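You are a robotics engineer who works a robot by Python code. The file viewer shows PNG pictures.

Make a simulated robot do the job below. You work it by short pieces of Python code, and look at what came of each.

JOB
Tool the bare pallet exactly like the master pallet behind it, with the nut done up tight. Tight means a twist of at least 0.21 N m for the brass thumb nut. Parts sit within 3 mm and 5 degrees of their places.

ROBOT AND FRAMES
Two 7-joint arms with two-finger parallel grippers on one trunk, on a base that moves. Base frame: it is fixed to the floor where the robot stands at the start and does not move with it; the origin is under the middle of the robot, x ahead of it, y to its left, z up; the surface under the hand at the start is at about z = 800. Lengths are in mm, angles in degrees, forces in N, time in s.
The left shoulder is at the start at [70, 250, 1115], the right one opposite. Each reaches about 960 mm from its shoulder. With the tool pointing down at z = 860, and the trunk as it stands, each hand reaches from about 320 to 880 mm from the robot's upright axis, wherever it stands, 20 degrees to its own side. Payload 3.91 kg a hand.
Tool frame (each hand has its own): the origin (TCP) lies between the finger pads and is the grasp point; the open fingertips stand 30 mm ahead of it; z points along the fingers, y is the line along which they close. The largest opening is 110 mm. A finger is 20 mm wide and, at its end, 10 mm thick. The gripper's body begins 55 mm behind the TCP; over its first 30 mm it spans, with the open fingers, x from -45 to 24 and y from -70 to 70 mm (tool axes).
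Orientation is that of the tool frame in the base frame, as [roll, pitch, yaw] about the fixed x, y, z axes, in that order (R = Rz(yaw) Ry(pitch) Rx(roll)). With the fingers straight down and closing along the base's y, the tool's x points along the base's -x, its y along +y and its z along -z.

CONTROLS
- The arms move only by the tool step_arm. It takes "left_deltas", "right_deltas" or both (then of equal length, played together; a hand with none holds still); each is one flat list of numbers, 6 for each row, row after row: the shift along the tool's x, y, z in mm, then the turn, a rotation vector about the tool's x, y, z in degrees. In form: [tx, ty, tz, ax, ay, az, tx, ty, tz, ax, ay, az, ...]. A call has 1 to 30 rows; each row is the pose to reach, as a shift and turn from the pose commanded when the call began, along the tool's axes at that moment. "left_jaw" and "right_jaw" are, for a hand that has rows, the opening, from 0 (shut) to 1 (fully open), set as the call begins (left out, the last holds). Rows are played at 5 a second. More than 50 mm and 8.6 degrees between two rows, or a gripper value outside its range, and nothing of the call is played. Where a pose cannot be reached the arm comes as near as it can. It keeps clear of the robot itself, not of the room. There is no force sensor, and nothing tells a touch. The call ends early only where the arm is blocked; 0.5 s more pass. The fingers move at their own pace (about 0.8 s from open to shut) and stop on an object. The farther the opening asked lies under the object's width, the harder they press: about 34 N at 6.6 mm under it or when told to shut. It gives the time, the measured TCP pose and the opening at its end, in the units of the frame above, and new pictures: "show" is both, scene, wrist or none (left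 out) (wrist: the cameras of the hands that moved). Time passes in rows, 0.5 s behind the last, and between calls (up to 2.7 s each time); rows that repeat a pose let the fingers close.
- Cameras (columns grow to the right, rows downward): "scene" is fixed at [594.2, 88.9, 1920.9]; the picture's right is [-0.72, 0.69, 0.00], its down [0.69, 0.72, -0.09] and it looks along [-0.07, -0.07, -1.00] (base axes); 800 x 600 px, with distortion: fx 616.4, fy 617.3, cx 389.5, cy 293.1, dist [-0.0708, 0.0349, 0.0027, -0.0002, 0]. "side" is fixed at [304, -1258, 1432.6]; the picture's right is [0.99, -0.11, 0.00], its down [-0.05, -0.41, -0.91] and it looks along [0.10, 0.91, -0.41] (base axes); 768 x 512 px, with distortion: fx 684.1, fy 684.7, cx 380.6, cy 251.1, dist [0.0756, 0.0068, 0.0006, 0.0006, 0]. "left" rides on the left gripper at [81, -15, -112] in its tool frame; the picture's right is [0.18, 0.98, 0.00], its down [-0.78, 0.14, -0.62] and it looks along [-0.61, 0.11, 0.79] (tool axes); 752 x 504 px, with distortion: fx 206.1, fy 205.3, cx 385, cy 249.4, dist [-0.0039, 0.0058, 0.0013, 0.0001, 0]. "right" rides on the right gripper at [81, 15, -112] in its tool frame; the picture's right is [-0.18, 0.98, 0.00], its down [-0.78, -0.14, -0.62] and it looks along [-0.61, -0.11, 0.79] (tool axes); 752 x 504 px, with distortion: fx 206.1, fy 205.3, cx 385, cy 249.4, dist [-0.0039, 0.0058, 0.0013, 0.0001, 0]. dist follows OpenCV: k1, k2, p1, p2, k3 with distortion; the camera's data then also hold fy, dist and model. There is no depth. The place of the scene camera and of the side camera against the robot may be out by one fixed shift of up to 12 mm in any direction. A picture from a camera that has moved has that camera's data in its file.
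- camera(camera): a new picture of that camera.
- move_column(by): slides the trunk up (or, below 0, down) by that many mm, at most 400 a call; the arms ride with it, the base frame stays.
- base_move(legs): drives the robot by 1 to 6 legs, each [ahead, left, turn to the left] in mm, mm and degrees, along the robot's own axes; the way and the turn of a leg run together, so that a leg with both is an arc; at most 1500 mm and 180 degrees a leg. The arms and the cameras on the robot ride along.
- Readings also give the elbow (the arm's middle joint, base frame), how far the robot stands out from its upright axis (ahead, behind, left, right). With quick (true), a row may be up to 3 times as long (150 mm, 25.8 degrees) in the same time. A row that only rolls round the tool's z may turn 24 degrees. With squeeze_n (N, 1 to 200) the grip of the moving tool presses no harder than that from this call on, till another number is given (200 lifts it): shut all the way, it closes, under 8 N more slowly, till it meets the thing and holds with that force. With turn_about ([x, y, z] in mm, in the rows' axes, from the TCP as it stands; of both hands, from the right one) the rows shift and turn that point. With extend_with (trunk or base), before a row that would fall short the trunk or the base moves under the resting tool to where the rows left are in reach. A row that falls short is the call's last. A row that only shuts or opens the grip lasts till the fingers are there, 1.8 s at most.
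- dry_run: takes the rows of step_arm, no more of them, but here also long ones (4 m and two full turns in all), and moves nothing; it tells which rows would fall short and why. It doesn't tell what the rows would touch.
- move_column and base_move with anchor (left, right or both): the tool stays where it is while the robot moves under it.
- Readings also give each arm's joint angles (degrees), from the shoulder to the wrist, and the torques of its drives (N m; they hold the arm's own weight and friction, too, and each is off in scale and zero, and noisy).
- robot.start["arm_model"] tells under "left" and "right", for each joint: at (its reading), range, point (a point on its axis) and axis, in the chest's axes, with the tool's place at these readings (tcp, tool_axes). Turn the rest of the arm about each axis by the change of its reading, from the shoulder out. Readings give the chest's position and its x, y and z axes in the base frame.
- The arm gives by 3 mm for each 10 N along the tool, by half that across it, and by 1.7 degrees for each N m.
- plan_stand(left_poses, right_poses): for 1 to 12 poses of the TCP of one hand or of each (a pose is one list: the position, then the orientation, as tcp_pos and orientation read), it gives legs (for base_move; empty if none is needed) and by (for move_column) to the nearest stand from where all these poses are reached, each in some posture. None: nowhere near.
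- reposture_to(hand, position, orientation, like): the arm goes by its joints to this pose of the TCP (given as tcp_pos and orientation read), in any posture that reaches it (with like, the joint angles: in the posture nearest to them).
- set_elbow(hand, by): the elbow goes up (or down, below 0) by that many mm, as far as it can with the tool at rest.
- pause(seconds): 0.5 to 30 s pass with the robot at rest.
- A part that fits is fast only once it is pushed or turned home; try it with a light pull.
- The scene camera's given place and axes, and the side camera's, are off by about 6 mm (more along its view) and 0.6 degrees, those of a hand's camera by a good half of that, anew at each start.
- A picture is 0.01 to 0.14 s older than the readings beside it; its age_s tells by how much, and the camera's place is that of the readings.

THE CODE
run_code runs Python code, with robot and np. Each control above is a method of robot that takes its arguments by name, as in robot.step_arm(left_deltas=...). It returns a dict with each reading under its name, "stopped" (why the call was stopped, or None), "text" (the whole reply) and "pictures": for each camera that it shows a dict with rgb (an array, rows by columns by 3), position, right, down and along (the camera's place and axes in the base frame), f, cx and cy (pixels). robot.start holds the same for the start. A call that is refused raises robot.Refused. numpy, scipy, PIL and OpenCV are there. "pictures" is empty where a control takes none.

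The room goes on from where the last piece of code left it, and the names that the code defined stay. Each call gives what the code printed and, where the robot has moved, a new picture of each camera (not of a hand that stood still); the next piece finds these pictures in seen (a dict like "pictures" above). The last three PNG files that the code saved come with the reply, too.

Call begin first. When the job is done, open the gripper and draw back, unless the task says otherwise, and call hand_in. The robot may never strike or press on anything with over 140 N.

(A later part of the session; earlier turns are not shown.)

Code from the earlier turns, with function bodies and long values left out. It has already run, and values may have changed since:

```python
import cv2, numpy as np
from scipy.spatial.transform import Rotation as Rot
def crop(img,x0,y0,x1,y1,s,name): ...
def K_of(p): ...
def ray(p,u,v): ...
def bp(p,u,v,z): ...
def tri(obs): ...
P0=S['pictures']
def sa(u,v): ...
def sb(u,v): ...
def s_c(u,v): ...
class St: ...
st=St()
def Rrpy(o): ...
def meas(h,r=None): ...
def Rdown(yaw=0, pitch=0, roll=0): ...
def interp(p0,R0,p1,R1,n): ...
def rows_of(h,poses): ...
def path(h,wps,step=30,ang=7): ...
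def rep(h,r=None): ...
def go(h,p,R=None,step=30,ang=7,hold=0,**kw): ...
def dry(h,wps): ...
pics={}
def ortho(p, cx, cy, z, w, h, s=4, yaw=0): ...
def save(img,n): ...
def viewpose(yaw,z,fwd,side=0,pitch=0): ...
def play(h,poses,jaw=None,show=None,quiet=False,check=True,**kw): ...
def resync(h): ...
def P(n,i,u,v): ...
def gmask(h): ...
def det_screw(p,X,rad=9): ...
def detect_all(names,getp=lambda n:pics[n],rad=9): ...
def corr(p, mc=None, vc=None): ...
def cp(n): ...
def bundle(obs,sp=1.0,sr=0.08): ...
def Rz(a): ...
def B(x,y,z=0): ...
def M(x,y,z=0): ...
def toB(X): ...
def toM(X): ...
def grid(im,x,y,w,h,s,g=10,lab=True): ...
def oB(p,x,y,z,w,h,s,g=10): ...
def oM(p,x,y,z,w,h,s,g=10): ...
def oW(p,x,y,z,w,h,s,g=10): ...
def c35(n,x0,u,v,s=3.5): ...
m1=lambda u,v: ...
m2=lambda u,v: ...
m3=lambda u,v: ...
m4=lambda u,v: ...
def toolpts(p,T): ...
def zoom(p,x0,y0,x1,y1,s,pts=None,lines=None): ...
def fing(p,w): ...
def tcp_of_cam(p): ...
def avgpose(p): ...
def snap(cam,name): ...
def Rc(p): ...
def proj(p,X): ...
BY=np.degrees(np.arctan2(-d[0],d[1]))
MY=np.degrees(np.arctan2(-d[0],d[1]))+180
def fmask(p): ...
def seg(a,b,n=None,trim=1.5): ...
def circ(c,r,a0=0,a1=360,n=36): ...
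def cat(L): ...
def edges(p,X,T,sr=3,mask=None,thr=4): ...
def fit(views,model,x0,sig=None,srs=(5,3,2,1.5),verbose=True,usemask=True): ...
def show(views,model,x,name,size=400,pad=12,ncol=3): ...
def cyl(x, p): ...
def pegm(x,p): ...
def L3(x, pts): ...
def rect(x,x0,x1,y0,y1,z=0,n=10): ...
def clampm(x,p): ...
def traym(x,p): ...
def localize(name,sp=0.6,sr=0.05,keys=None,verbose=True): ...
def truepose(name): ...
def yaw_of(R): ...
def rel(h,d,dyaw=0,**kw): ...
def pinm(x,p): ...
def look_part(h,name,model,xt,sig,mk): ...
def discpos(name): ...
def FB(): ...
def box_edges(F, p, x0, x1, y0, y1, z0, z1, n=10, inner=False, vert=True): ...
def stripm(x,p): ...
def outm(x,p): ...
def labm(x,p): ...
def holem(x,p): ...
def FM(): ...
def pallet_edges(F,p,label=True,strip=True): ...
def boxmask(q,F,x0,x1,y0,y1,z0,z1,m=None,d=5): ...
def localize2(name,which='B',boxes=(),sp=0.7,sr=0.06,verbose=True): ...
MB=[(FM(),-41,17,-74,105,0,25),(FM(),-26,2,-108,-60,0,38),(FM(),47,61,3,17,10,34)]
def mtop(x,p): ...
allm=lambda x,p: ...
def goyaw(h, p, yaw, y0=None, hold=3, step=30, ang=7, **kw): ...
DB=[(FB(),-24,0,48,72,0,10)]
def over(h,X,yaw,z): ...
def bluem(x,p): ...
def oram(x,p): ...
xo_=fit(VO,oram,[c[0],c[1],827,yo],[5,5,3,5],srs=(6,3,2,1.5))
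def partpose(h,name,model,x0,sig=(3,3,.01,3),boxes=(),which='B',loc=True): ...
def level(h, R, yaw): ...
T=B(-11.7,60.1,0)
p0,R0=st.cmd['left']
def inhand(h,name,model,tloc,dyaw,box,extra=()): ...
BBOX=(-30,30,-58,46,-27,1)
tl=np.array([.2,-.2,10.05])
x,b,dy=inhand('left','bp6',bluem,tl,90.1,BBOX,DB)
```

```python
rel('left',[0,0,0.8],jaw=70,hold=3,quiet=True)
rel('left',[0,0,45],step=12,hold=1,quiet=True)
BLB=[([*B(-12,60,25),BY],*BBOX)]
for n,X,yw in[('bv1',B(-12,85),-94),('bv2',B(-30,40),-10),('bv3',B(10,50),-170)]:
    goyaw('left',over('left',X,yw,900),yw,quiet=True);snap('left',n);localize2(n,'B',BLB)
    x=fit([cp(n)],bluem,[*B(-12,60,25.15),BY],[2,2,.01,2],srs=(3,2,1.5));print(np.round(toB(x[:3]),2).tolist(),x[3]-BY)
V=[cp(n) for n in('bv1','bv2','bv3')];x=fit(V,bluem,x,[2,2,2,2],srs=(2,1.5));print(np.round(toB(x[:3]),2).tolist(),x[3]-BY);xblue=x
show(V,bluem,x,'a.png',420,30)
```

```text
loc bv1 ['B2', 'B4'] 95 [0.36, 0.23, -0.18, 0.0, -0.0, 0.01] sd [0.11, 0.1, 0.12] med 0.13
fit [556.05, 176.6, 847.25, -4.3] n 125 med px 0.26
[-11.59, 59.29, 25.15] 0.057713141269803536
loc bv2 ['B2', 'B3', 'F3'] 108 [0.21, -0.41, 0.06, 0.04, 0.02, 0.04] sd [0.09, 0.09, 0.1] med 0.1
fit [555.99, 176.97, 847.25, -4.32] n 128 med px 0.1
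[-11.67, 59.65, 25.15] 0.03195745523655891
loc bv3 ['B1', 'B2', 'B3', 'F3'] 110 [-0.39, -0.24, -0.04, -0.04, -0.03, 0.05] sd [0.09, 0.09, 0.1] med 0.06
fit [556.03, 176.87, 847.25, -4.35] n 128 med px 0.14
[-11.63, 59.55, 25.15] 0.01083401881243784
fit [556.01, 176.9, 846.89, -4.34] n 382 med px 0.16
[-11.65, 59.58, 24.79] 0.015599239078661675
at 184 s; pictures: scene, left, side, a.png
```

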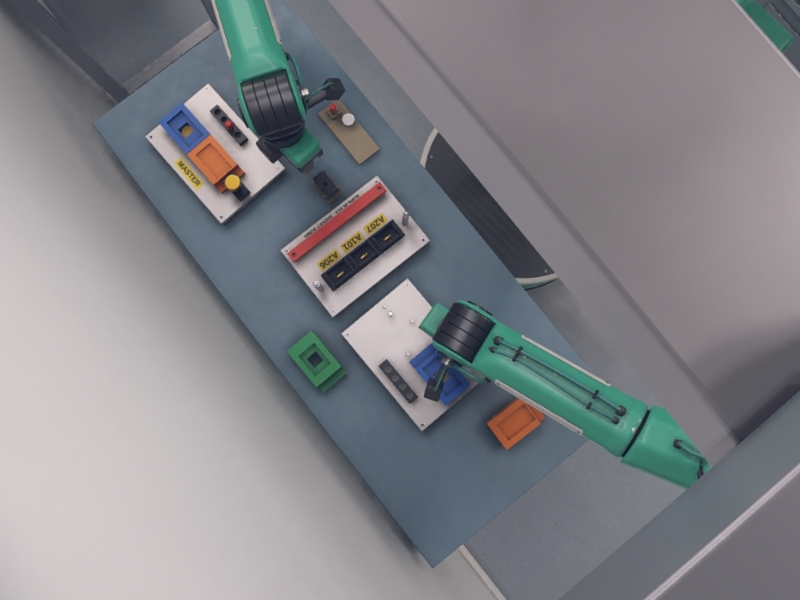

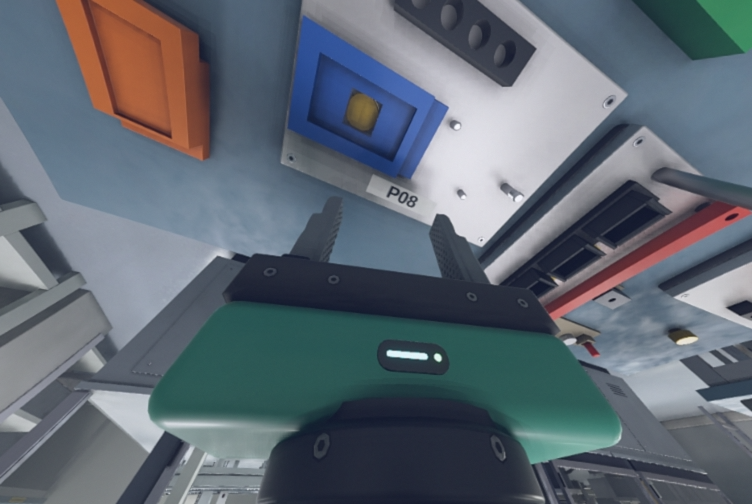

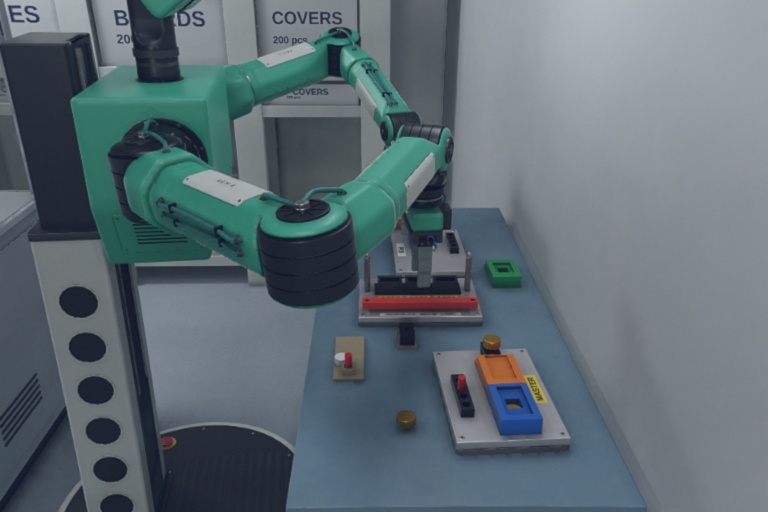

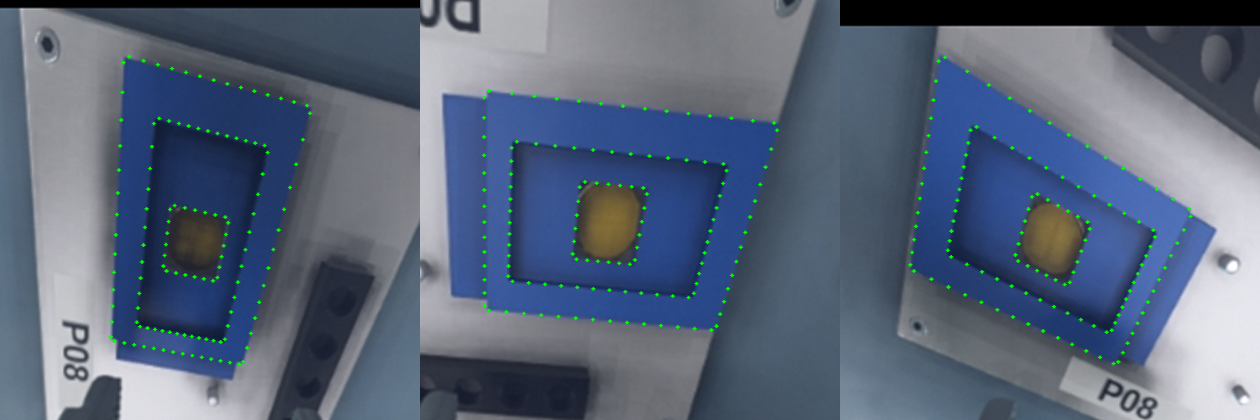

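```python
def endb(x,p): return cat([seg(*L3(xblue,[[-29,x[0],0],[29,x[0],0]]),20)])
fit([cp('bv2'),cp('bv1')],endb,[-40.3],[2],srs=(2,1))
def endo(x,p): return cat([seg(*L3(xo_,[[-29,x[0],0],[29,x[0],0]]),20)])
fit([cp('or3'),cp('bl1'),cp('bl3')],endo,[43.3],[2],srs=(2,1))
for n in('or3','bl1','bl3'):
    def om(x,p): return cat(rect(x,-29,29,-34.2,x[4],0,14)+rect(x,-17.77,17.77,-31.8,31.8,0,12))
    fit([cp(n)],om,np.r_[xo_,43.3],[2,2,.3,2,2],srs=(2,1.5))
goyaw('left',(xo_[0],xo_[1],905),xo_[3]-90,quiet=True,jaw=80)
go('left',(xo_[0],xo_[1],866),None,step=12,hold=3)
x,t,R=partpose('left','og1',oram,xo_,boxes=BLB)
show([cp('og1')],oram,x,'a.png',700,30)
```

```text
fit [-40.03] n 39 med px 0.08
fit [43.25] n 60 med px 0.11
fit [517.59, 329.66, 823.84, -97.66, 43.35] n 101 med px 0.08
fit [517.25, 330.09, 824.95, -97.66, 43.51] n 67 med px 0.11
fit [517.23, 330.35, 825.14, -97.68, 43.58] n 70 med px 0.1
left t 187.8 pos [519.7 329.9 865.3] ori [180.0, 0.0, -7.6] err [ 2.2 -0.1 -0.7] [-0.0, 0.0, 0.03] open 80.4 
   q [103.5, 60.9, -118.0, 113.3, 89.5, -72.5, -136.7] tau [17.84, -2.85, 8.68, -0.73, -0.27, -0.46, -0.06]  
loc og1 ['B2'] 47 [-0.63, 0.12, -0.1, -0.01, 0.05, -0.02] sd [0.16, 0.15, 0.19] med 0.09
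fit [517.52, 330.01, 825.06, -97.69] n 92 med px 0.12
   rel to tcp (base axes) [ -0.9   0.4 -40.1]  in tool [-1.  -0.3 40.1] dyaw 89.95
at 188 s; pictures: scene, left, side, a.png
```

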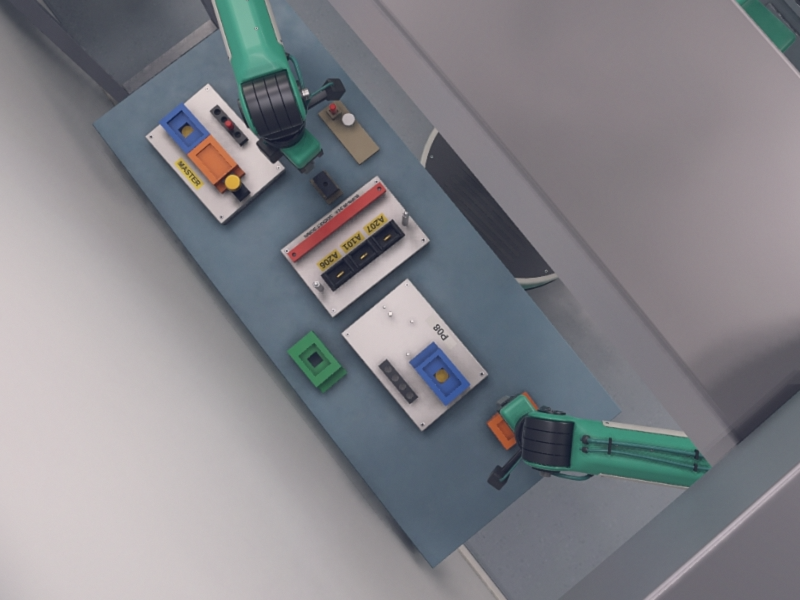

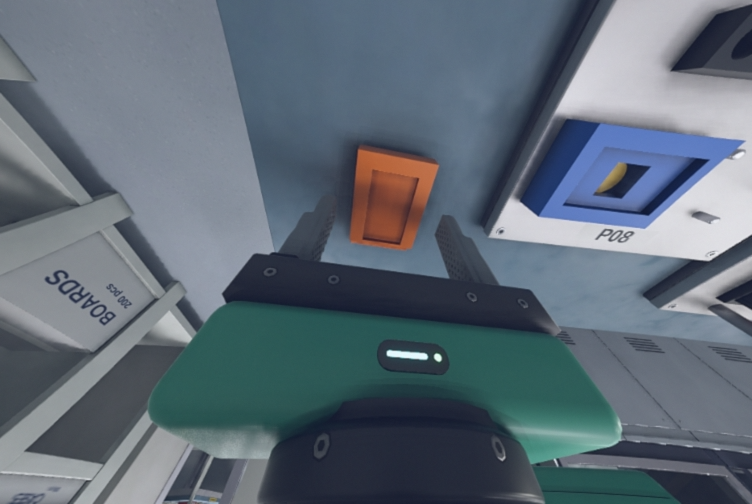

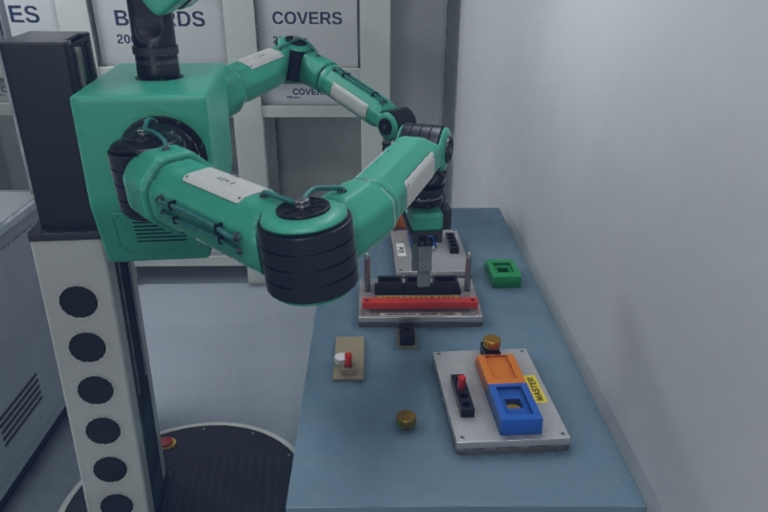

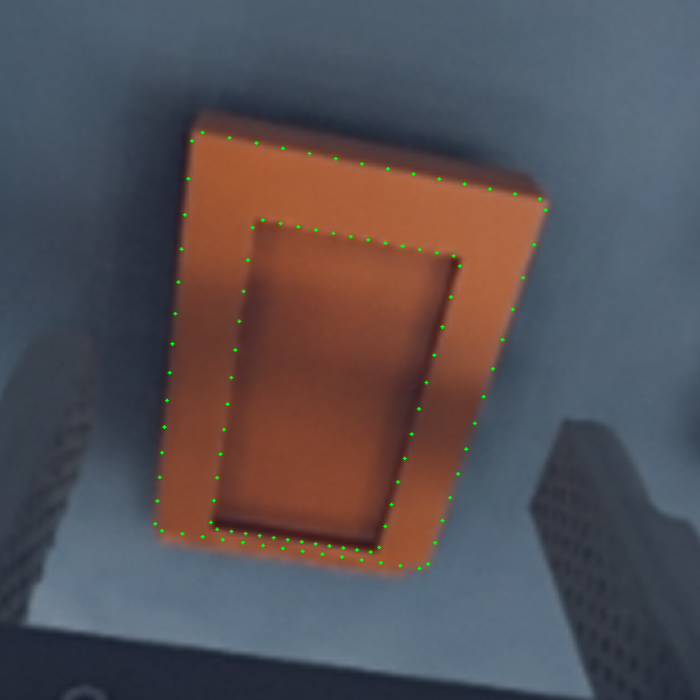

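```python
def bluem(x,p): return cat(rect(x,-29,29,-40.05,44.2,0,14)+rect(x,-18.76,18.76,-32.7,32.7,0,12)+rect(x,-10.95,10.95,-10.95,10.95,-5.95,6))
def oram(x,p):
    L=rect(x,-29,29,-34.2,43.4,0,14);return cat(L[1:]+rect(x,-17.77,17.77,-31.8,31.8,0,12))
rel('left',[-0.9,0.4,-30],step=8,hold=2)
rel('left',[0,0,0],jaw=0,squeeze_n=40,hold=6)
x,t,R=partpose('left','og2',oram,x,sig=(3,3,2,3),loc=False);xg=x.copy()
tl=R.T@(x[:3]-t);dyw=(x[3]-yaw_of(R)+180)%360-180
a=show([cp('og2')],oram,x,None,600,30)
assert 55<st.last['left_opening']<60
rel('left',[0,0,15],step=6,quiet=True)
rel('left',[0,0,70],step=20,quiet=True)
T=B(-12,-26,0);p0,R0=st.cmd['left']
go('left',(T[0],T[1],920),Rz(BY-xg[3])@R0,step=20,ang=6,quiet=True);st.yaw['left']=BY-90
go('left',(T[0],T[1],882),None,step=10,hold=3)
OBOX=(-30,30,-51,45,-27,1)
x,b,dy=inhand('left','op1',oram,tl,dyw,OBOX,BLB)
save(np.hstack([a,show([cp('op1')],oram,x,None,600,60)]),'a.png')
```

```text
left t 189.1 pos [517.8 329.3 835. ] ori [180.0, 0.0, -7.6] err [ 1.2 -1.1 -1. ] [-0.0, 0.0, 0.03] open 80.4 
   q [100.1, 60.2, -118.7, 112.4, 86.9, -69.6, -136.1] tau [17.79, -1.77, 8.23, 0.29, -0.35, -0.38, -0.08]  
left t 190.9 pos [517.6 329.5 835. ] ori [180.0, 0.1, -7.6] err [ 1.  -0.9 -1. ] [0.01, 0.1, 0.03] open 57.1 
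   q [100.1, 60.3, -118.6, 112.4, 86.9, -69.7, -136.2] tau [17.59, -2.13, 8.27, 0.04, -0.21, -0.56, -0.05]  
fit [518.24, 328.97, 824.53, -97.58] n 74 med px 0.12
   rel to tcp (base axes) [  0.1  -0.1 -10.4]  in tool [ 0.1  0.1 10.4] dyaw 90.1
left t 198.2 pos [551.2  91.9 881.3] ori [-179.9, 0.1, 85.5] err [ 2.   0.3 -0.7] [-0.09, 0.11, -0.1] open 57.1 
   q [102.3, 27.7, -113.9, 104.1, 96.6, -69.9, -21.6] tau [24.31, -0.09, 9.41, -1.6, -0.28, -0.48, -0.11]  
loc op1 [] 106 [-0.43, -0.14, -0.08, -0.01, 0.0, 0.0] sd [0.09, 0.07, 0.1] med 0.08
   in tool [ 0.4 -0.2 10.2] dyaw 89.94 | in B [-10.33, -25.67, 49.73] yaw -0.24
at 198 s; pictures: scene, left, side, a.png
```

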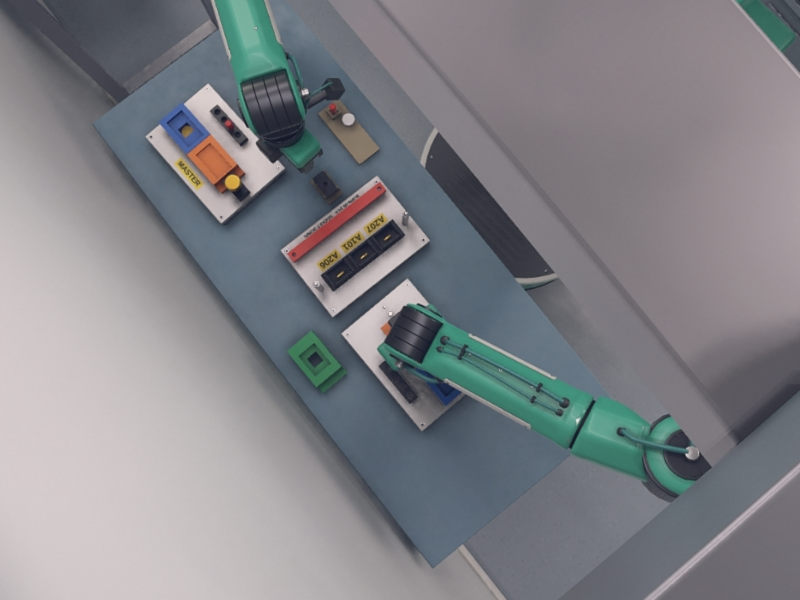

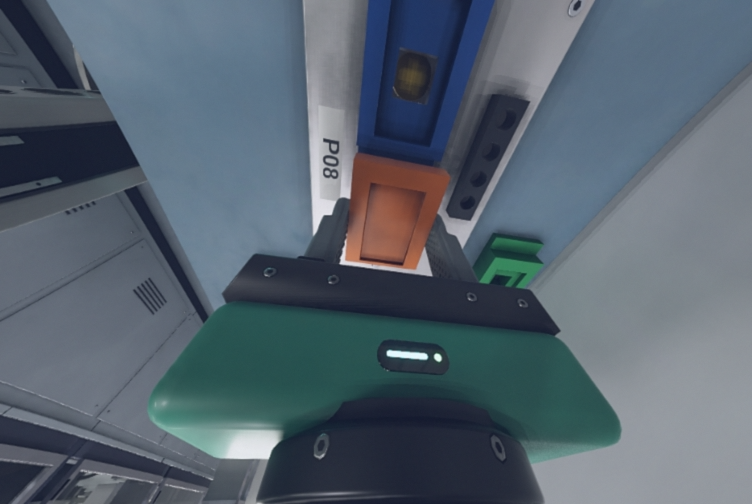

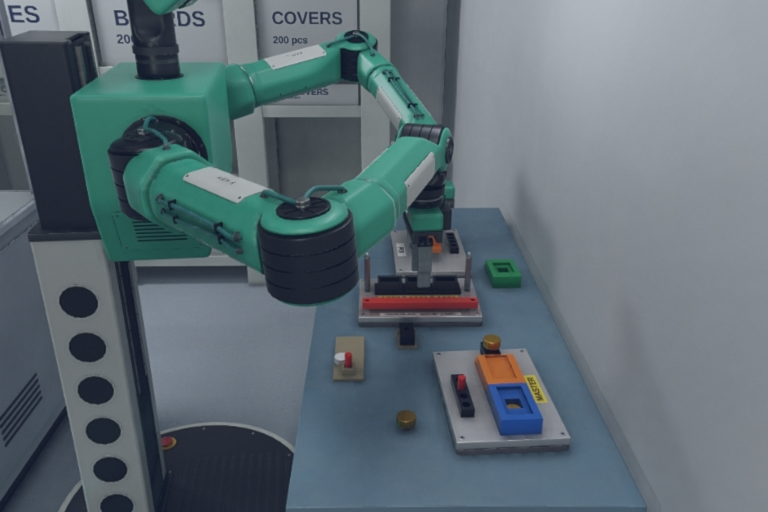

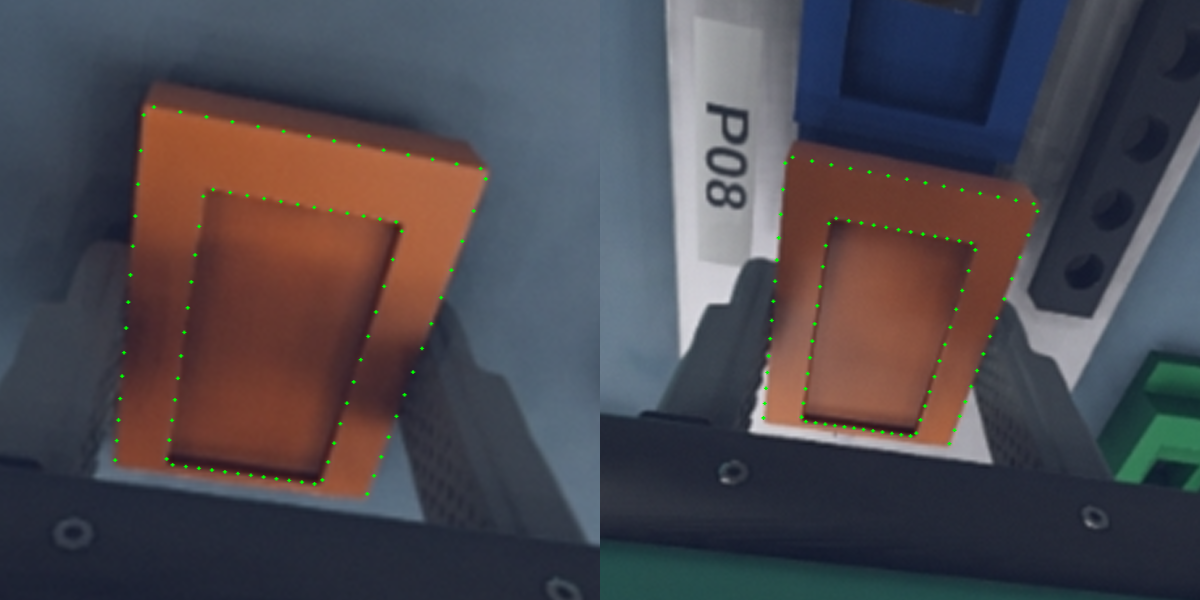

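```python
tl=np.array([.3,-.1,10.25]);dyw=90.0
def servo(h,b,dy,tgt,step=2,gain=1,**kw):
    d=(np.array(tgt,float)-b);d[:2]*=gain;return rel(h,Rz(BY)@d,-dy*gain,step=step,hold=1,**kw)
servo('left',b,dy,[-12,-25.6,45]);x,b,dy=inhand('left','op2',oram,tl,dyw,OBOX,BLB)
servo('left',b,dy,[-12,-25.3,39.8]);x,b,dy=inhand('left','op3',oram,tl,dyw,OBOX,BLB)
servo('left',b,dy,[-12,-24.2,39]);x,b,dy=inhand('left','op4',oram,tl,dyw,OBOX,BLB)
show([cp('op4')],oram,x,'a.png',800,50)
```

```text
left t 199.4 pos [548.9  91.4 877.1] ori [-179.7, 0.0, 85.9] err [ 1.4 -0.4 -0.2] [0.02, 0.3, 0.07] open 57.1 
   q [101.8, 27.7, -114.1, 104.3, 96.0, -69.6, -20.6] tau [23.35, -0.22, 8.94, -1.32, -0.18, -0.45, -0.12]  
loc op2 [] 104 [0.21, -0.15, -0.1, -0.02, -0.0, 0.02] sd [0.09, 0.07, 0.1] med 0.08
   in tool [ 0.4 -0.2 10.1] dyaw 89.93 | in B [-12.37, -25.86, 44.36] yaw 0.28
left t 200.2 pos [550.6  91.2 873.1] ori [-179.6, -0.1, 85.5] err [ 2.7 -1.1  0.4] [0.13, 0.39, -0.05] open 57.1 
   q [101.8, 27.4, -114.9, 104.0, 96.0, -68.9, -21.2] tau [23.61, -0.38, 8.97, -1.78, -0.36, -0.42, -0.01]  
loc op3 [] 105 [-0.91, 0.38, -0.92, -0.01, -0.01, 0.03] sd [0.08, 0.07, 0.1] med 0.08
   in tool [ 0.3 -0.1 10.2] dyaw 89.86 | in B [-11.64, -25.56, 40.33] yaw -0.27
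left t 201.0 pos [547.9  93.  871.1] ori [-179.6, -0.1, 85.5] err [ 0.2 -0.7 -0.3] [0.13, 0.39, -0.32] open 57.1 
   q [101.7, 27.6, -115.0, 104.2, 95.8, -68.8, -21.2] tau [23.51, 0.01, 8.84, -1.59, -0.29, -0.47, -0.09]  
loc op4 [] 101 [0.13, 0.32, -0.75, -0.01, -0.01, 0.02] sd [0.08, 0.07, 0.1] med 0.07
   in tool [ 0.4 -0.2 10.1] dyaw 89.92 | in B [-12.68, -24.03, 38.98] yaw -0.18
at 201 s; pictures: scene, left, side, a.png
```

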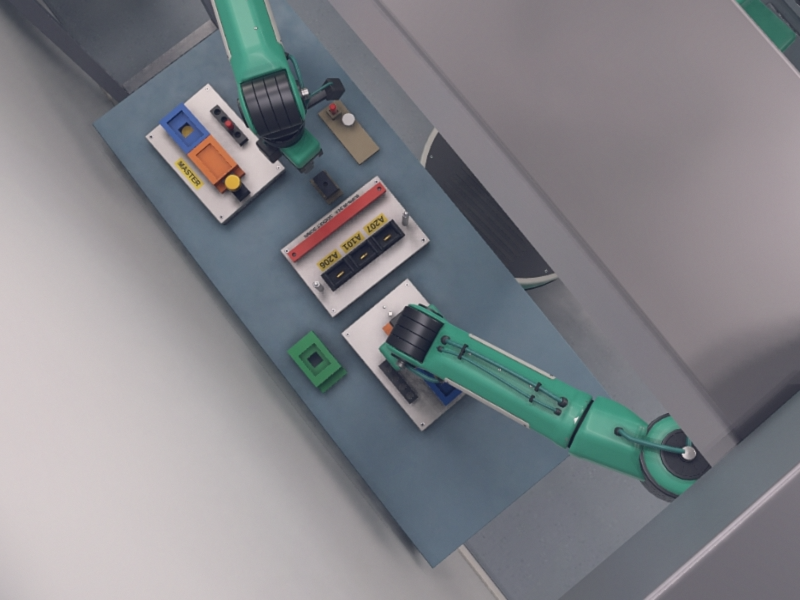

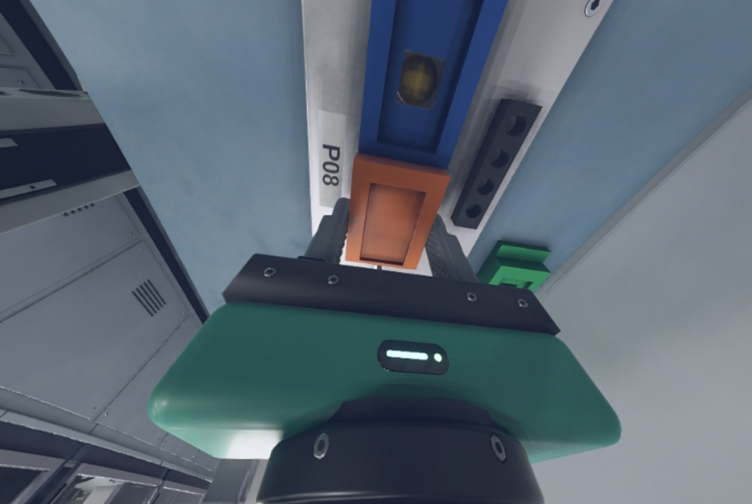

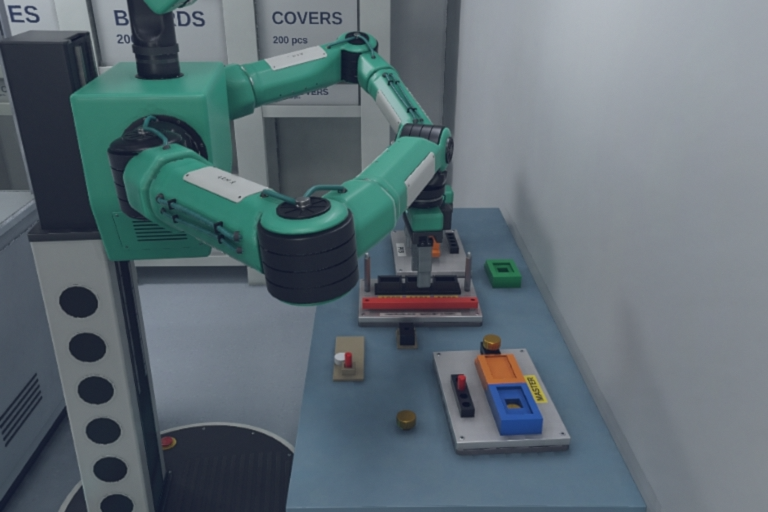

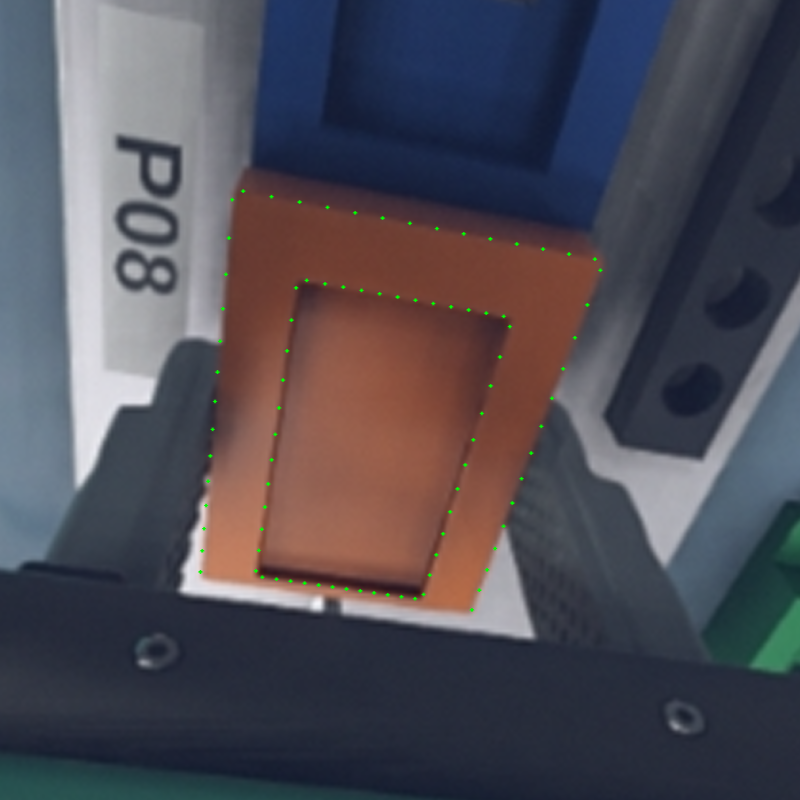

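```python
p0,R0=st.cmd['left']
go('left',p0+Rz(BY)@[0.45,-0.1,-1],Rot.from_euler('y',-0.25,degrees=True).as_matrix()@Rz(0.1)@R0,hold=1)
x,b,dy=inhand('left','op5',oram,tl,dyw,OBOX,BLB)
if abs(b[0]+12)<0.6:
  for i in range(3):
    z0=b[2];rel('left',[0,0,-3.5],step=1.2,hold=1);x,b,dy=inhand('left','op6',oram,tl,dyw,OBOX,BLB)
    if z0-b[2]<2:break
```

```text
left t 201.4 pos [549.3  94.7 868.5] ori [179.9, 0.3, 86.0] err [ 1.2  1.1 -1.9] [-0.31, 0.17, 0.08] open 57.1 
   q [101.6, 27.8, -115.0, 104.4, 95.4, -68.3, -20.6] tau [23.55, 0.35, 9.31, -0.95, -0.43, -0.52, 0.07]  
loc op5 [] 99 [-0.33, -1.1, 0.15, -0.01, -0.0, 0.0] sd [0.08, 0.06, 0.1] med 0.08
   in tool [ 0.5 -0.2  9.9] dyaw 89.92 | in B [-12.46, -23.81, 37.74] yaw 0.27
left t 202.4 pos [548.8  93.  866.2] ori [-180.0, 0.3, 86.0] err [ 0.7 -0.6 -0.7] [-0.3, 0.27, 0.08] open 57.1 
   q [101.2, 27.7, -115.1, 104.2, 95.1, -68.1, -20.5] tau [23.63, -0.42, 9.07, -1.67, -0.31, -0.46, 0.01]  
loc op6 [] 97 [0.28, 0.07, -0.88, -0.01, -0.0, -0.01] sd [0.08, 0.06, 0.1] med 0.08
   in tool [ 0.5 -0.2  9.8] dyaw 89.94 | in B [-12.14, -24.05, 34.23] yaw 0.34
left t 203.3 pos [549.2  93.  862.9] ori [-180.0, 0.3, 86.0] err [ 1.1 -0.6 -0.5] [-0.3, 0.27, 0.08] open 57.1 
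   q [101.0, 27.6, -115.2, 104.2, 94.8, -67.9, -20.5] tau [23.82, 0.47, 9.48, -1.33, -0.35, -0.46, -0.1]  
loc op6 [] 96 [-0.5, -0.1, 0.59, 0.0, -0.0, 0.02] sd [0.08, 0.06, 0.09] med 0.09
   in tool [ 0.5 -0.2  9.8] dyaw 89.95 | in B [-12.14, -24.15, 31.54] yaw 0.33
left t 204.2 pos [549.9  92.8 858.6] ori [-180.0, 0.3, 86.0] err [ 1.8 -0.8 -1.3] [-0.3, 0.27, 0.08] open 57.1 
   q [100.6, 27.5, -115.3, 104.0, 94.4, -67.7, -20.4] tau [24.56, 0.2, 9.07, -0.87, -0.26, -0.46, -0.04]  
loc op6 [] 95 [-0.4, 0.05, 0.51, 0.0, -0.01, 0.03] sd [0.08, 0.05, 0.09] med 0.07
   in tool [ 0.5 -0.2  9.9] dyaw 89.97 | in B [-12.03, -24.22, 27.26] yaw 0.37
at 204 s; pictures: scene, left, side
```

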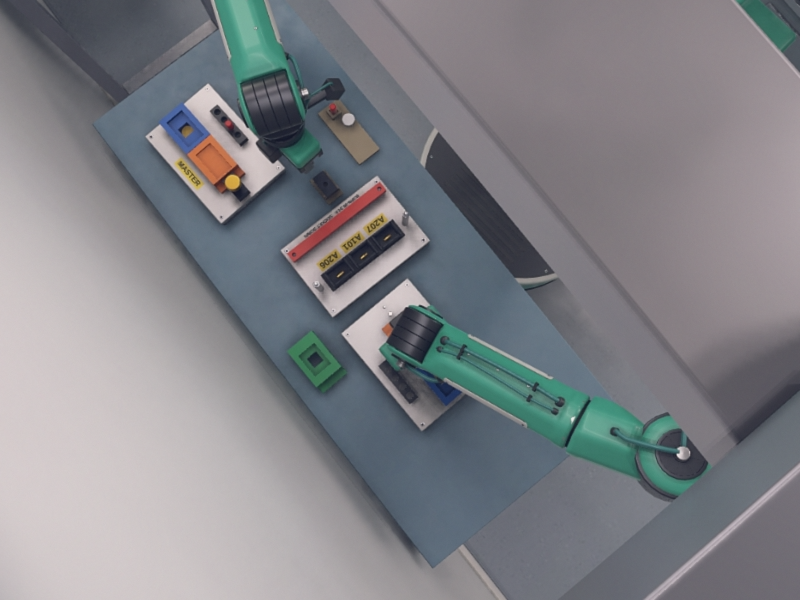

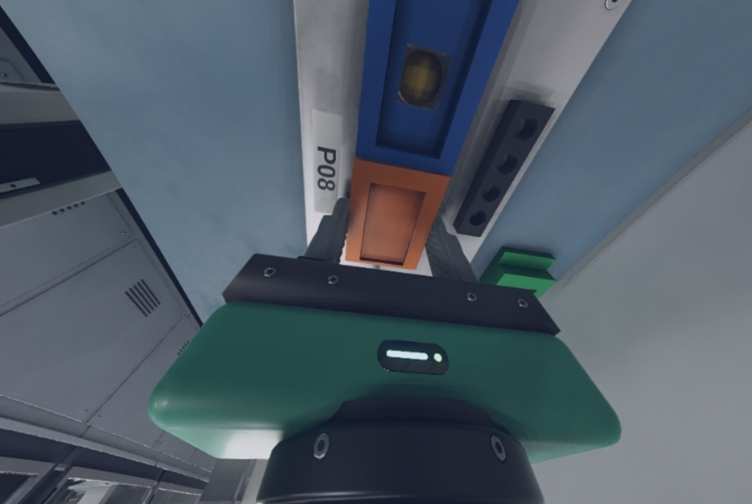

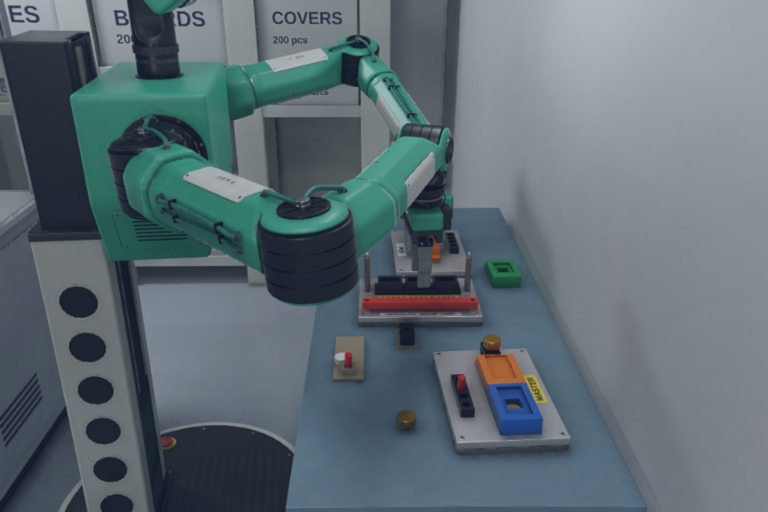

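```python
rel('left',[0,0,-3.5],step=1.2,hold=1);x,b,dy=inhand('left','op7',oram,tl,dyw,OBOX,BLB)
assert b[2]<25.9
rel('left',[0,0,0.8],jaw=70,hold=3,quiet=True)
rel('left',[0,0,50],step=12,hold=1,quiet=True)
NB=BLB+[([*B(-12,-24,25),BY],*OBOX)]
for n,X,yw in[('ov1',B(-12,10),-94),('ov2',B(-50,-30),-10)]:
    goyaw('left',over('left',X,yw,915),yw,quiet=True);snap('left',n);localize2(n,'B',NB)
V=[cp(n) for n in('ov1','ov2')]
x=fit(V,oram,[*B(-12,-24,25),BY],[2,2,2,2],srs=(2,1.5));print(np.round(toB(x[:3]),2).tolist(),x[3]-BY);xora=x
x=fit(V,bluem,xblue,[2,2,2,2],srs=(2,1.5));print(np.round(toB(x[:3]),2).tolist(),x[3]-BY)
save(oB(cp('ov2'),0,0,25,240,170,5),'a.png')
goyaw('left',(520,400,1000),-10)
```

```text
left t 205.1 pos [548.8  92.7 857.4] ori [-180.0, 0.2, 86.0] err [ 0.7 -0.9  1. ] [-0.2, 0.26, 0.08] open 57.1 
   q [100.3, 27.4, -115.4, 103.9, 94.2, -67.6, -20.4] tau [23.1, -0.24, 8.3, -1.59, -0.36, -0.51, -0.03]  
loc op7 [] 94 [0.48, 0.43, -0.07, -0.01, -0.0, 0.02] sd [0.07, 0.05, 0.09] med 0.07
   in tool [ 0.3 -0.2 10.1] dyaw 89.99 | in B [-11.92, -24.24, 24.92] yaw 0.35
loc ov1 ['B1', 'F2', 'F3'] 108 [-0.16, 0.13, 0.06, -0.02, -0.03, 0.05] sd [0.11, 0.1, 0.1] med 0.08
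loc ov2 ['B1', 'B2', 'B4', 'F3'] 145 [0.78, -0.1, -1.03, 0.04, 0.04, 0.01] sd [0.11, 0.12, 0.09] med 0.13
fit [549.34, 93.43, 846.68, -4.03] n 180 med px 0.12
[-11.96, -24.16, 24.58] 0.3213809598527497
fit [556.01, 177.26, 847.18, -4.16] n 168 med px 0.11
[-11.67, 59.94, 25.08] 0.19451319216897645
left t 216.3 pos [522.9 400.2 998.5] ori [-179.9, -0.1, 170.1] err [ 2.9  0.2 -1.5] [-0.08, 0.12, 0.1] open 70.2 
   q [122.6, 67.6, -120.5, 109.5, 101.2, -86.1, 28.5] tau [15.68, -9.61, 8.72, -2.28, -0.19, -0.59, -0.07]
at 216 s; pictures: scene, left, side, a.png
```

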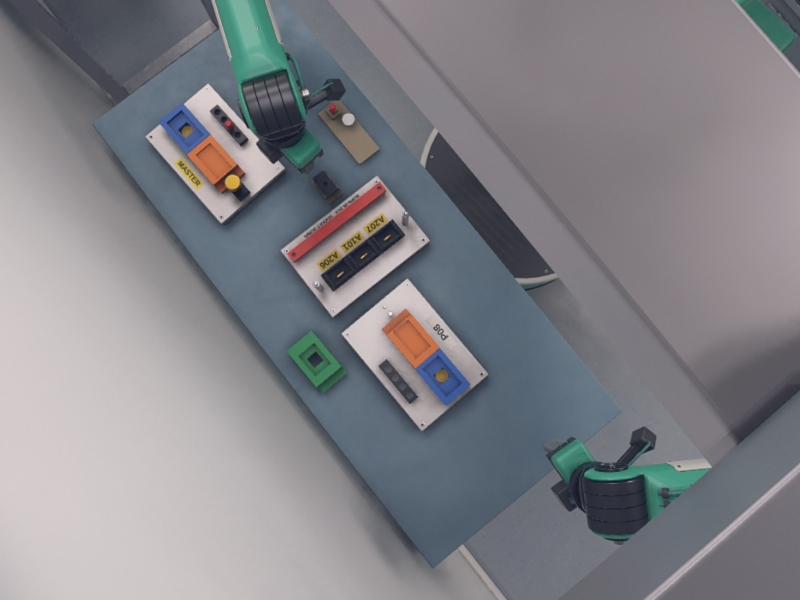

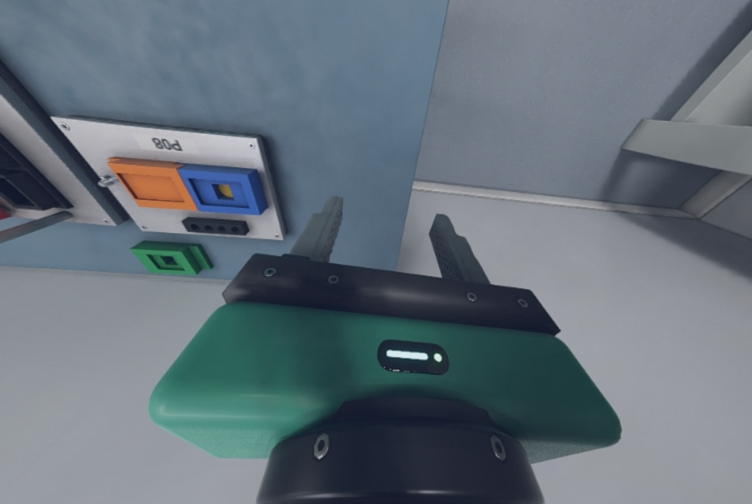

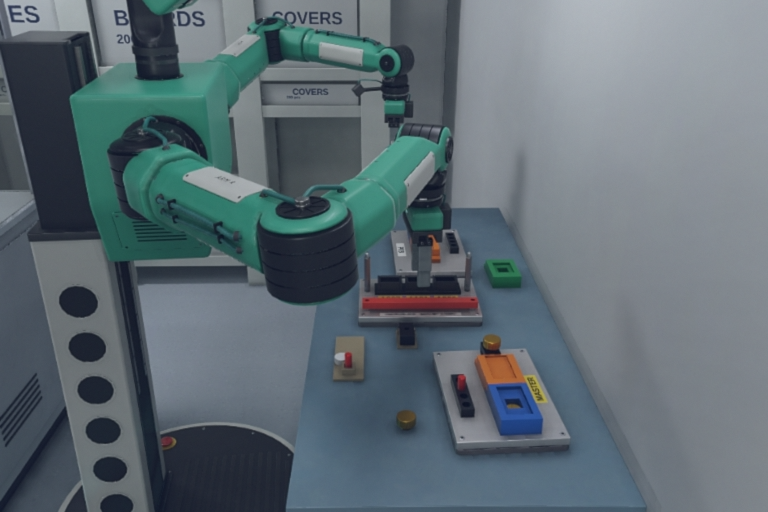

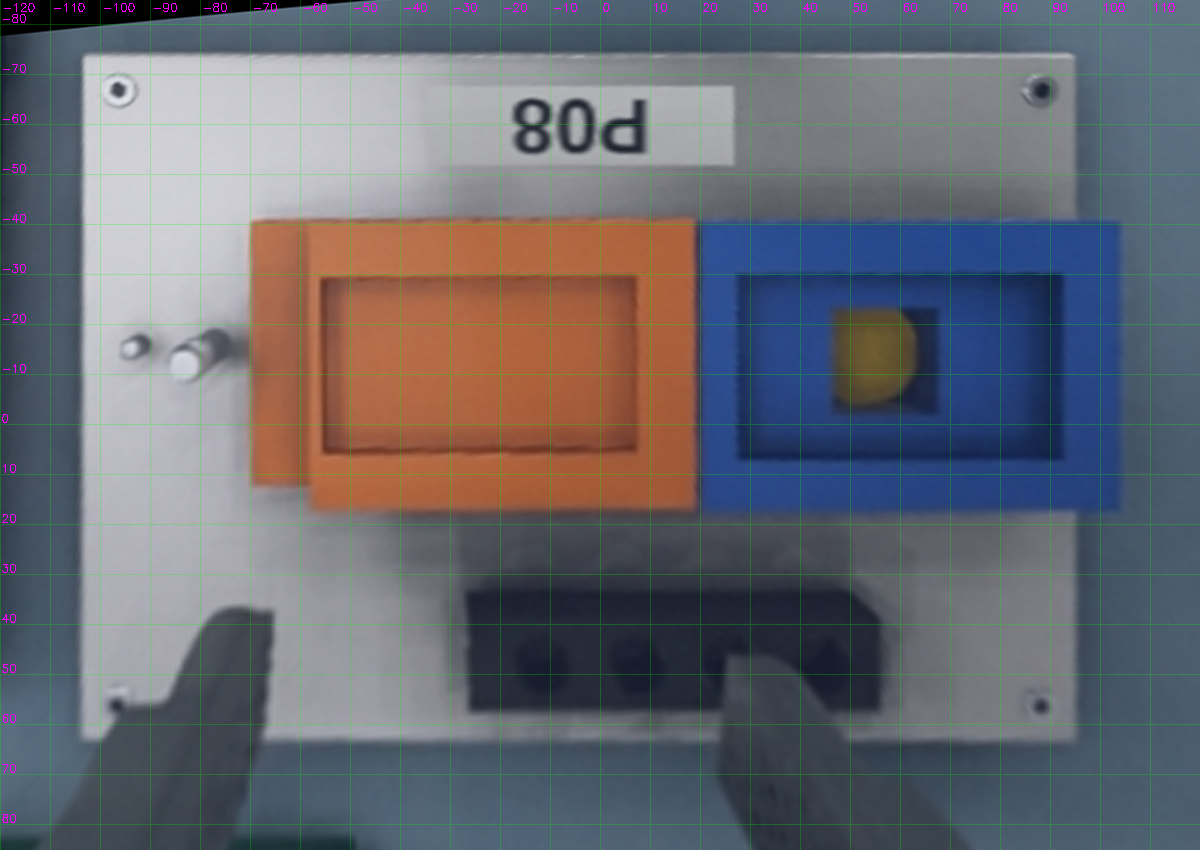

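```python
print('post1',tri([(cp('tray2'),0+1203/1*0+600*0+703,208)]*0+[(P0['scene'],*sb(474,186)),(P0['side'],367,255)]))
print('post2',tri([(cp('rb1'),162,316),(cp('rc9'),170,280),(cp('d11'),137,333),(cp('d4'),106,364)]))
print('post1',tri([(cp('d1'),633,366),(cp('d2'),664,398),(cp('lc9'),117,229)]))
st.yaw['right']=0
for n,a,yw in[('cl2',(475,-262,880),-96),('cl3',(462,-227,866),-96)]:
    goyaw('right',a,yw,quiet=True,jaw=44);snap('right',n);localize(n)
def clampm(x,p): return cat(rect(x,-x[4],x[4],x[5],x[6])+[circ(x[:3],x[7],n=16)])
V=[cp(n) for n in('clamp1','tray3','tray4','tray5','cl2','cl3')]
xc=fit(V,clampm,[462.1,-223.1,823.8,-6.1,12.5,-23.6,21.5,4.4],[3]*8,srs=(1.5,1.2,1));show(V,clampm,xc,'a.png',400,8,3)
```

```text
post1 (array([411. , -62.9, 882.9]), [array([ 0.1, -0.1]), array([0.1, 0. ])])
post2 (array([602. , -88.5, 901.5]), [array([-0.7, -0.7]), array([0.7, 0.3]), array([ 0.1, -0.2]), array([-0.4,  0.9])])
post1 (array([409.3, -64.3, 901.1]), [array([-0.8,  0.4]), array([-0.4,  0.6]), array([-1.1, -0.9])])
loc ['F1', 'F4', 'M3'] [-0.6, 0.04, 0.09, -0.02, -0.04, 0.0] res 0.35
loc ['F1', 'F4', 'M3'] [-0.04, -0.03, -1.23, -0.05, -0.03, -0.05] res 0.13
fit [462.33, -223.16, 823.25, -5.84, 12.91, -23.69, 21.54, 4.38] n 326 med px 0.18
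at 221 s; pictures: scene, right, side, a.png
```

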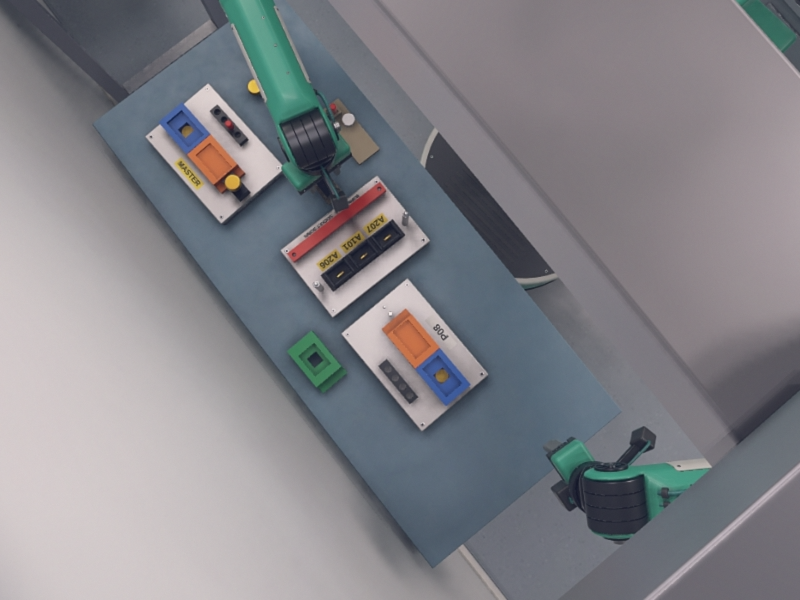

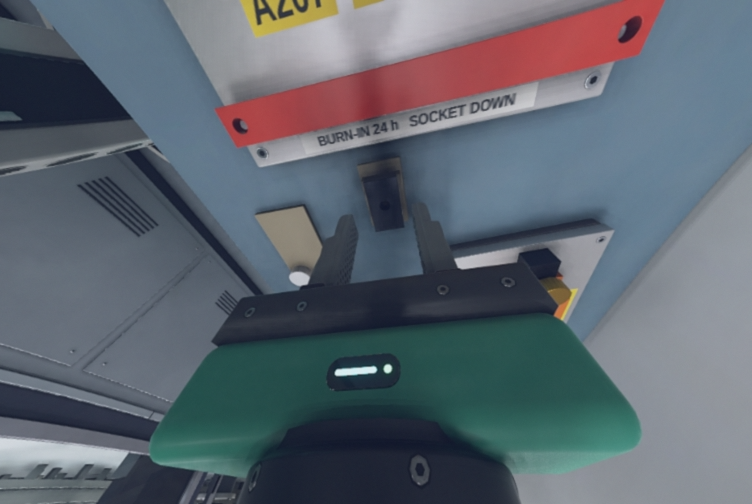

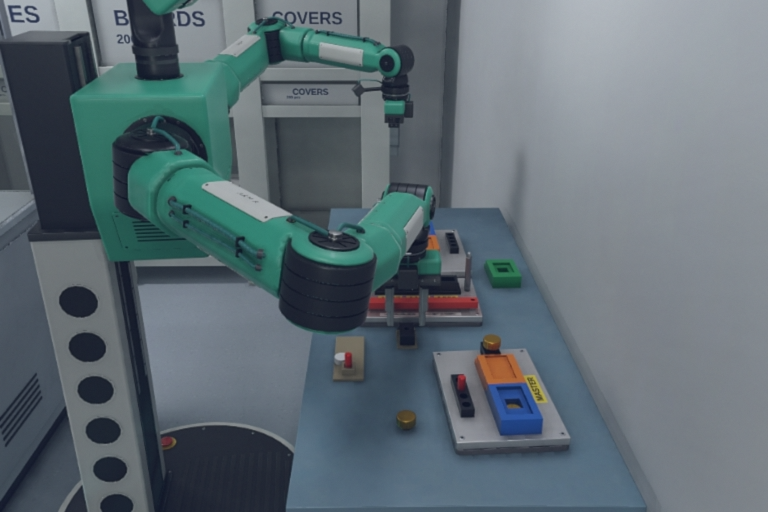

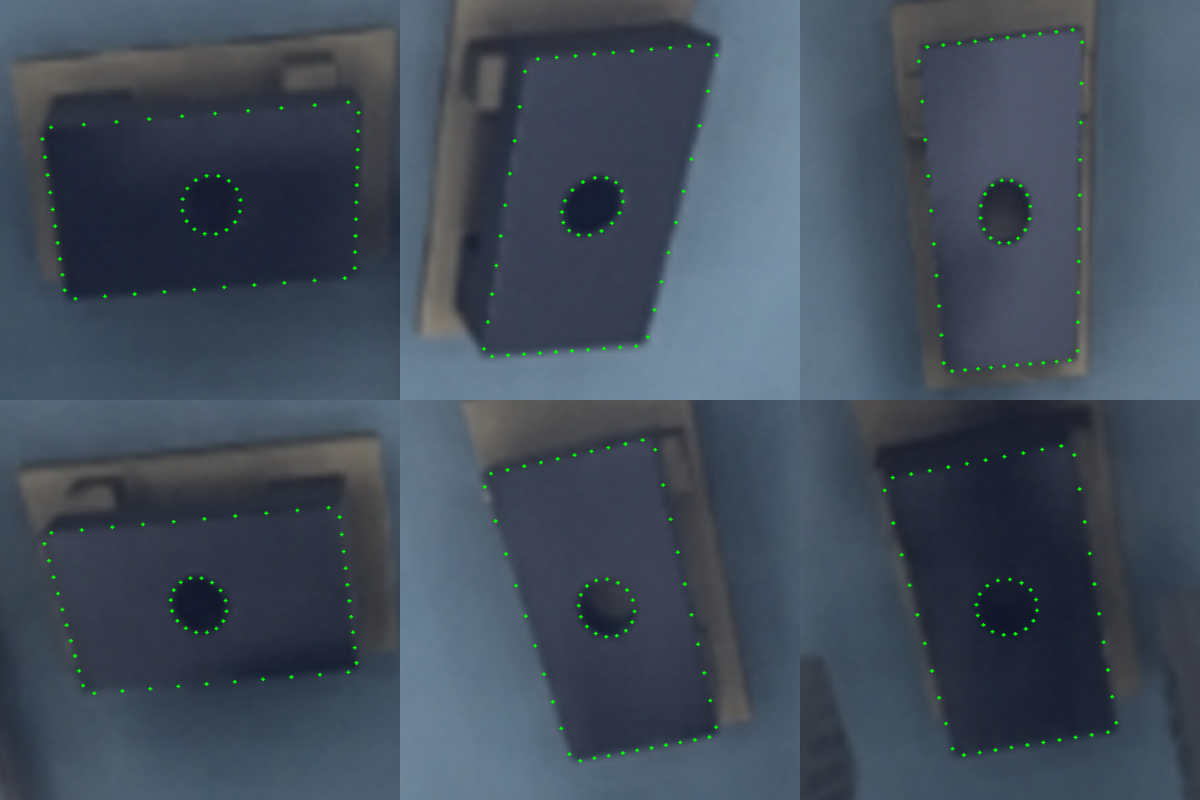

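```python
def clm(x,p): return cat(rect(x,-12.9,12.9,-23.7,21.55)+[circ(x[:3],4.4,n=16)])
def mcl(x,p):
    X,T=cat(rect(x,-12.9,12.9,-23.7,21.55,0,14));u=proj(p,X);c=M(-12,-83,37);ring=np.vstack([circ(c,15.5)[0],circ(c-[0,0,18],15.5)[0]]);hull=cv2.convexHull(proj(p,ring).astype('f4'))
    key=id(p)
    if key not in KEEP:KEEP[key]=np.array([cv2.pointPolygonTest(hull,(float(a),float(b)),False)<0 for a,b in u])
    k=KEEP[key];return X[k],T[k]
KEEP={}
for n in('tray3','tray4','cl2'):localize2(n,'M',MB)
VM2=[cp(n) for n in('m1','m3','m4','tray3','tray4','cl2')]
x=fit(VM2,mcl,[*M(-12,-83,19),MY],[2,2,3,2],srs=(2,1.5));print('master clamp',toM(x[:3]),x[3]-MY);a=show(VM2,mcl,x,None,210,10,6)
def nuttop(x,p): return circ(x[:3],x[3],n=36)
x=fit(VM2,nuttop,[*M(-12,-83,37),13.5],[2,2,3,2],srs=(2,1.5));print('master nut',toM(x[:3]),x[3]);b_=show(VM2,nuttop,x,None,210,14,6)
V=[cp(n) for n in('nut1','tray2','tray5','clamp1','d1','d2')]
xn=fit(V,nuttop,[426,-459.3,818,13.5],[2,2,3,2],srs=(2,1.5));c=show(V,nuttop,xn,None,210,14,6)
x,t,R=partpose('right','cl4',clm,xc[:4],loc=False)
g=x[:3]+Rz(x[3])@[0,-3,20]
rel('right',g-t,(x[3]-90-yaw_of(R)+180)%360-180,step=6,hold=2)
x,t,R=partpose('right','cl5',clm,x,sig=(3,3,.01,3),loc=False)
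save(np.vstack([a,b_,c]),'a.png');show([cp('cl5')],clm,x,'b.png',600,30)
```

```text
loc tray3 ['F1', 'F4', 'M3', 'M4'] 4 [-0.02, 0.36, -0.06, -0.03, 0.02, -0.01] sd [0.11, 0.1, 0.21] med 0.11
loc tray4 ['M3', 'M4'] 25 [0.64, 0.18, 0.13, -0.06, -0.02, 0.04] sd [0.16, 0.22, 0.27] med 0.08
loc cl2 ['F1', 'F4', 'M3'] 12 [-0.68, 0.15, 0.24, -0.13, -0.07, 0.01] sd [0.2, 0.1, 0.15] med 0.11
fit [584.36, -333.11, 841.44, 177.19] n 162 med px 0.26
master clamp [-11.8 -83.2  19.3] -0.5321439823693481
fit [584.68, -333.29, 861.01, 13.86] n 190 med px 0.19
master nut [-12.1 -83.   38.9] 13.862702084016648
fit [426.17, -458.83, 819.25, 13.64] n 216 med px 0.34
fit [462.13, -223.77, 823.25, -6.02] n 53 med px 0.18
   rel to tcp (base axes) [  2.1   4.  -45.9]  in tool [ 4.4  1.8 45.9] dyaw 89.97
right t 222.6 pos [ 461.5 -226.4  842. ] ori [-179.8, 0.2, 84.0] err [-2.3 -0.4  1.9] [-0.18, 0.22, 0.03] open 44.1 
   q [80.5, 54.5, -95.0, 123.4, -102.0, 82.6, -14.0] tau [16.46, 1.28, 8.24, 1.67, -0.27, -0.34, -0.21]  
fit [461.79, -223.48, 823.25, -6.06] n 51 med px 0.16
   rel to tcp (base axes) [  0.4   3.2 -19.8]  in tool [ 3.3  0.1 19.7] dyaw 89.94
at 223 s; pictures: scene, right, side, a.png, b.png
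```

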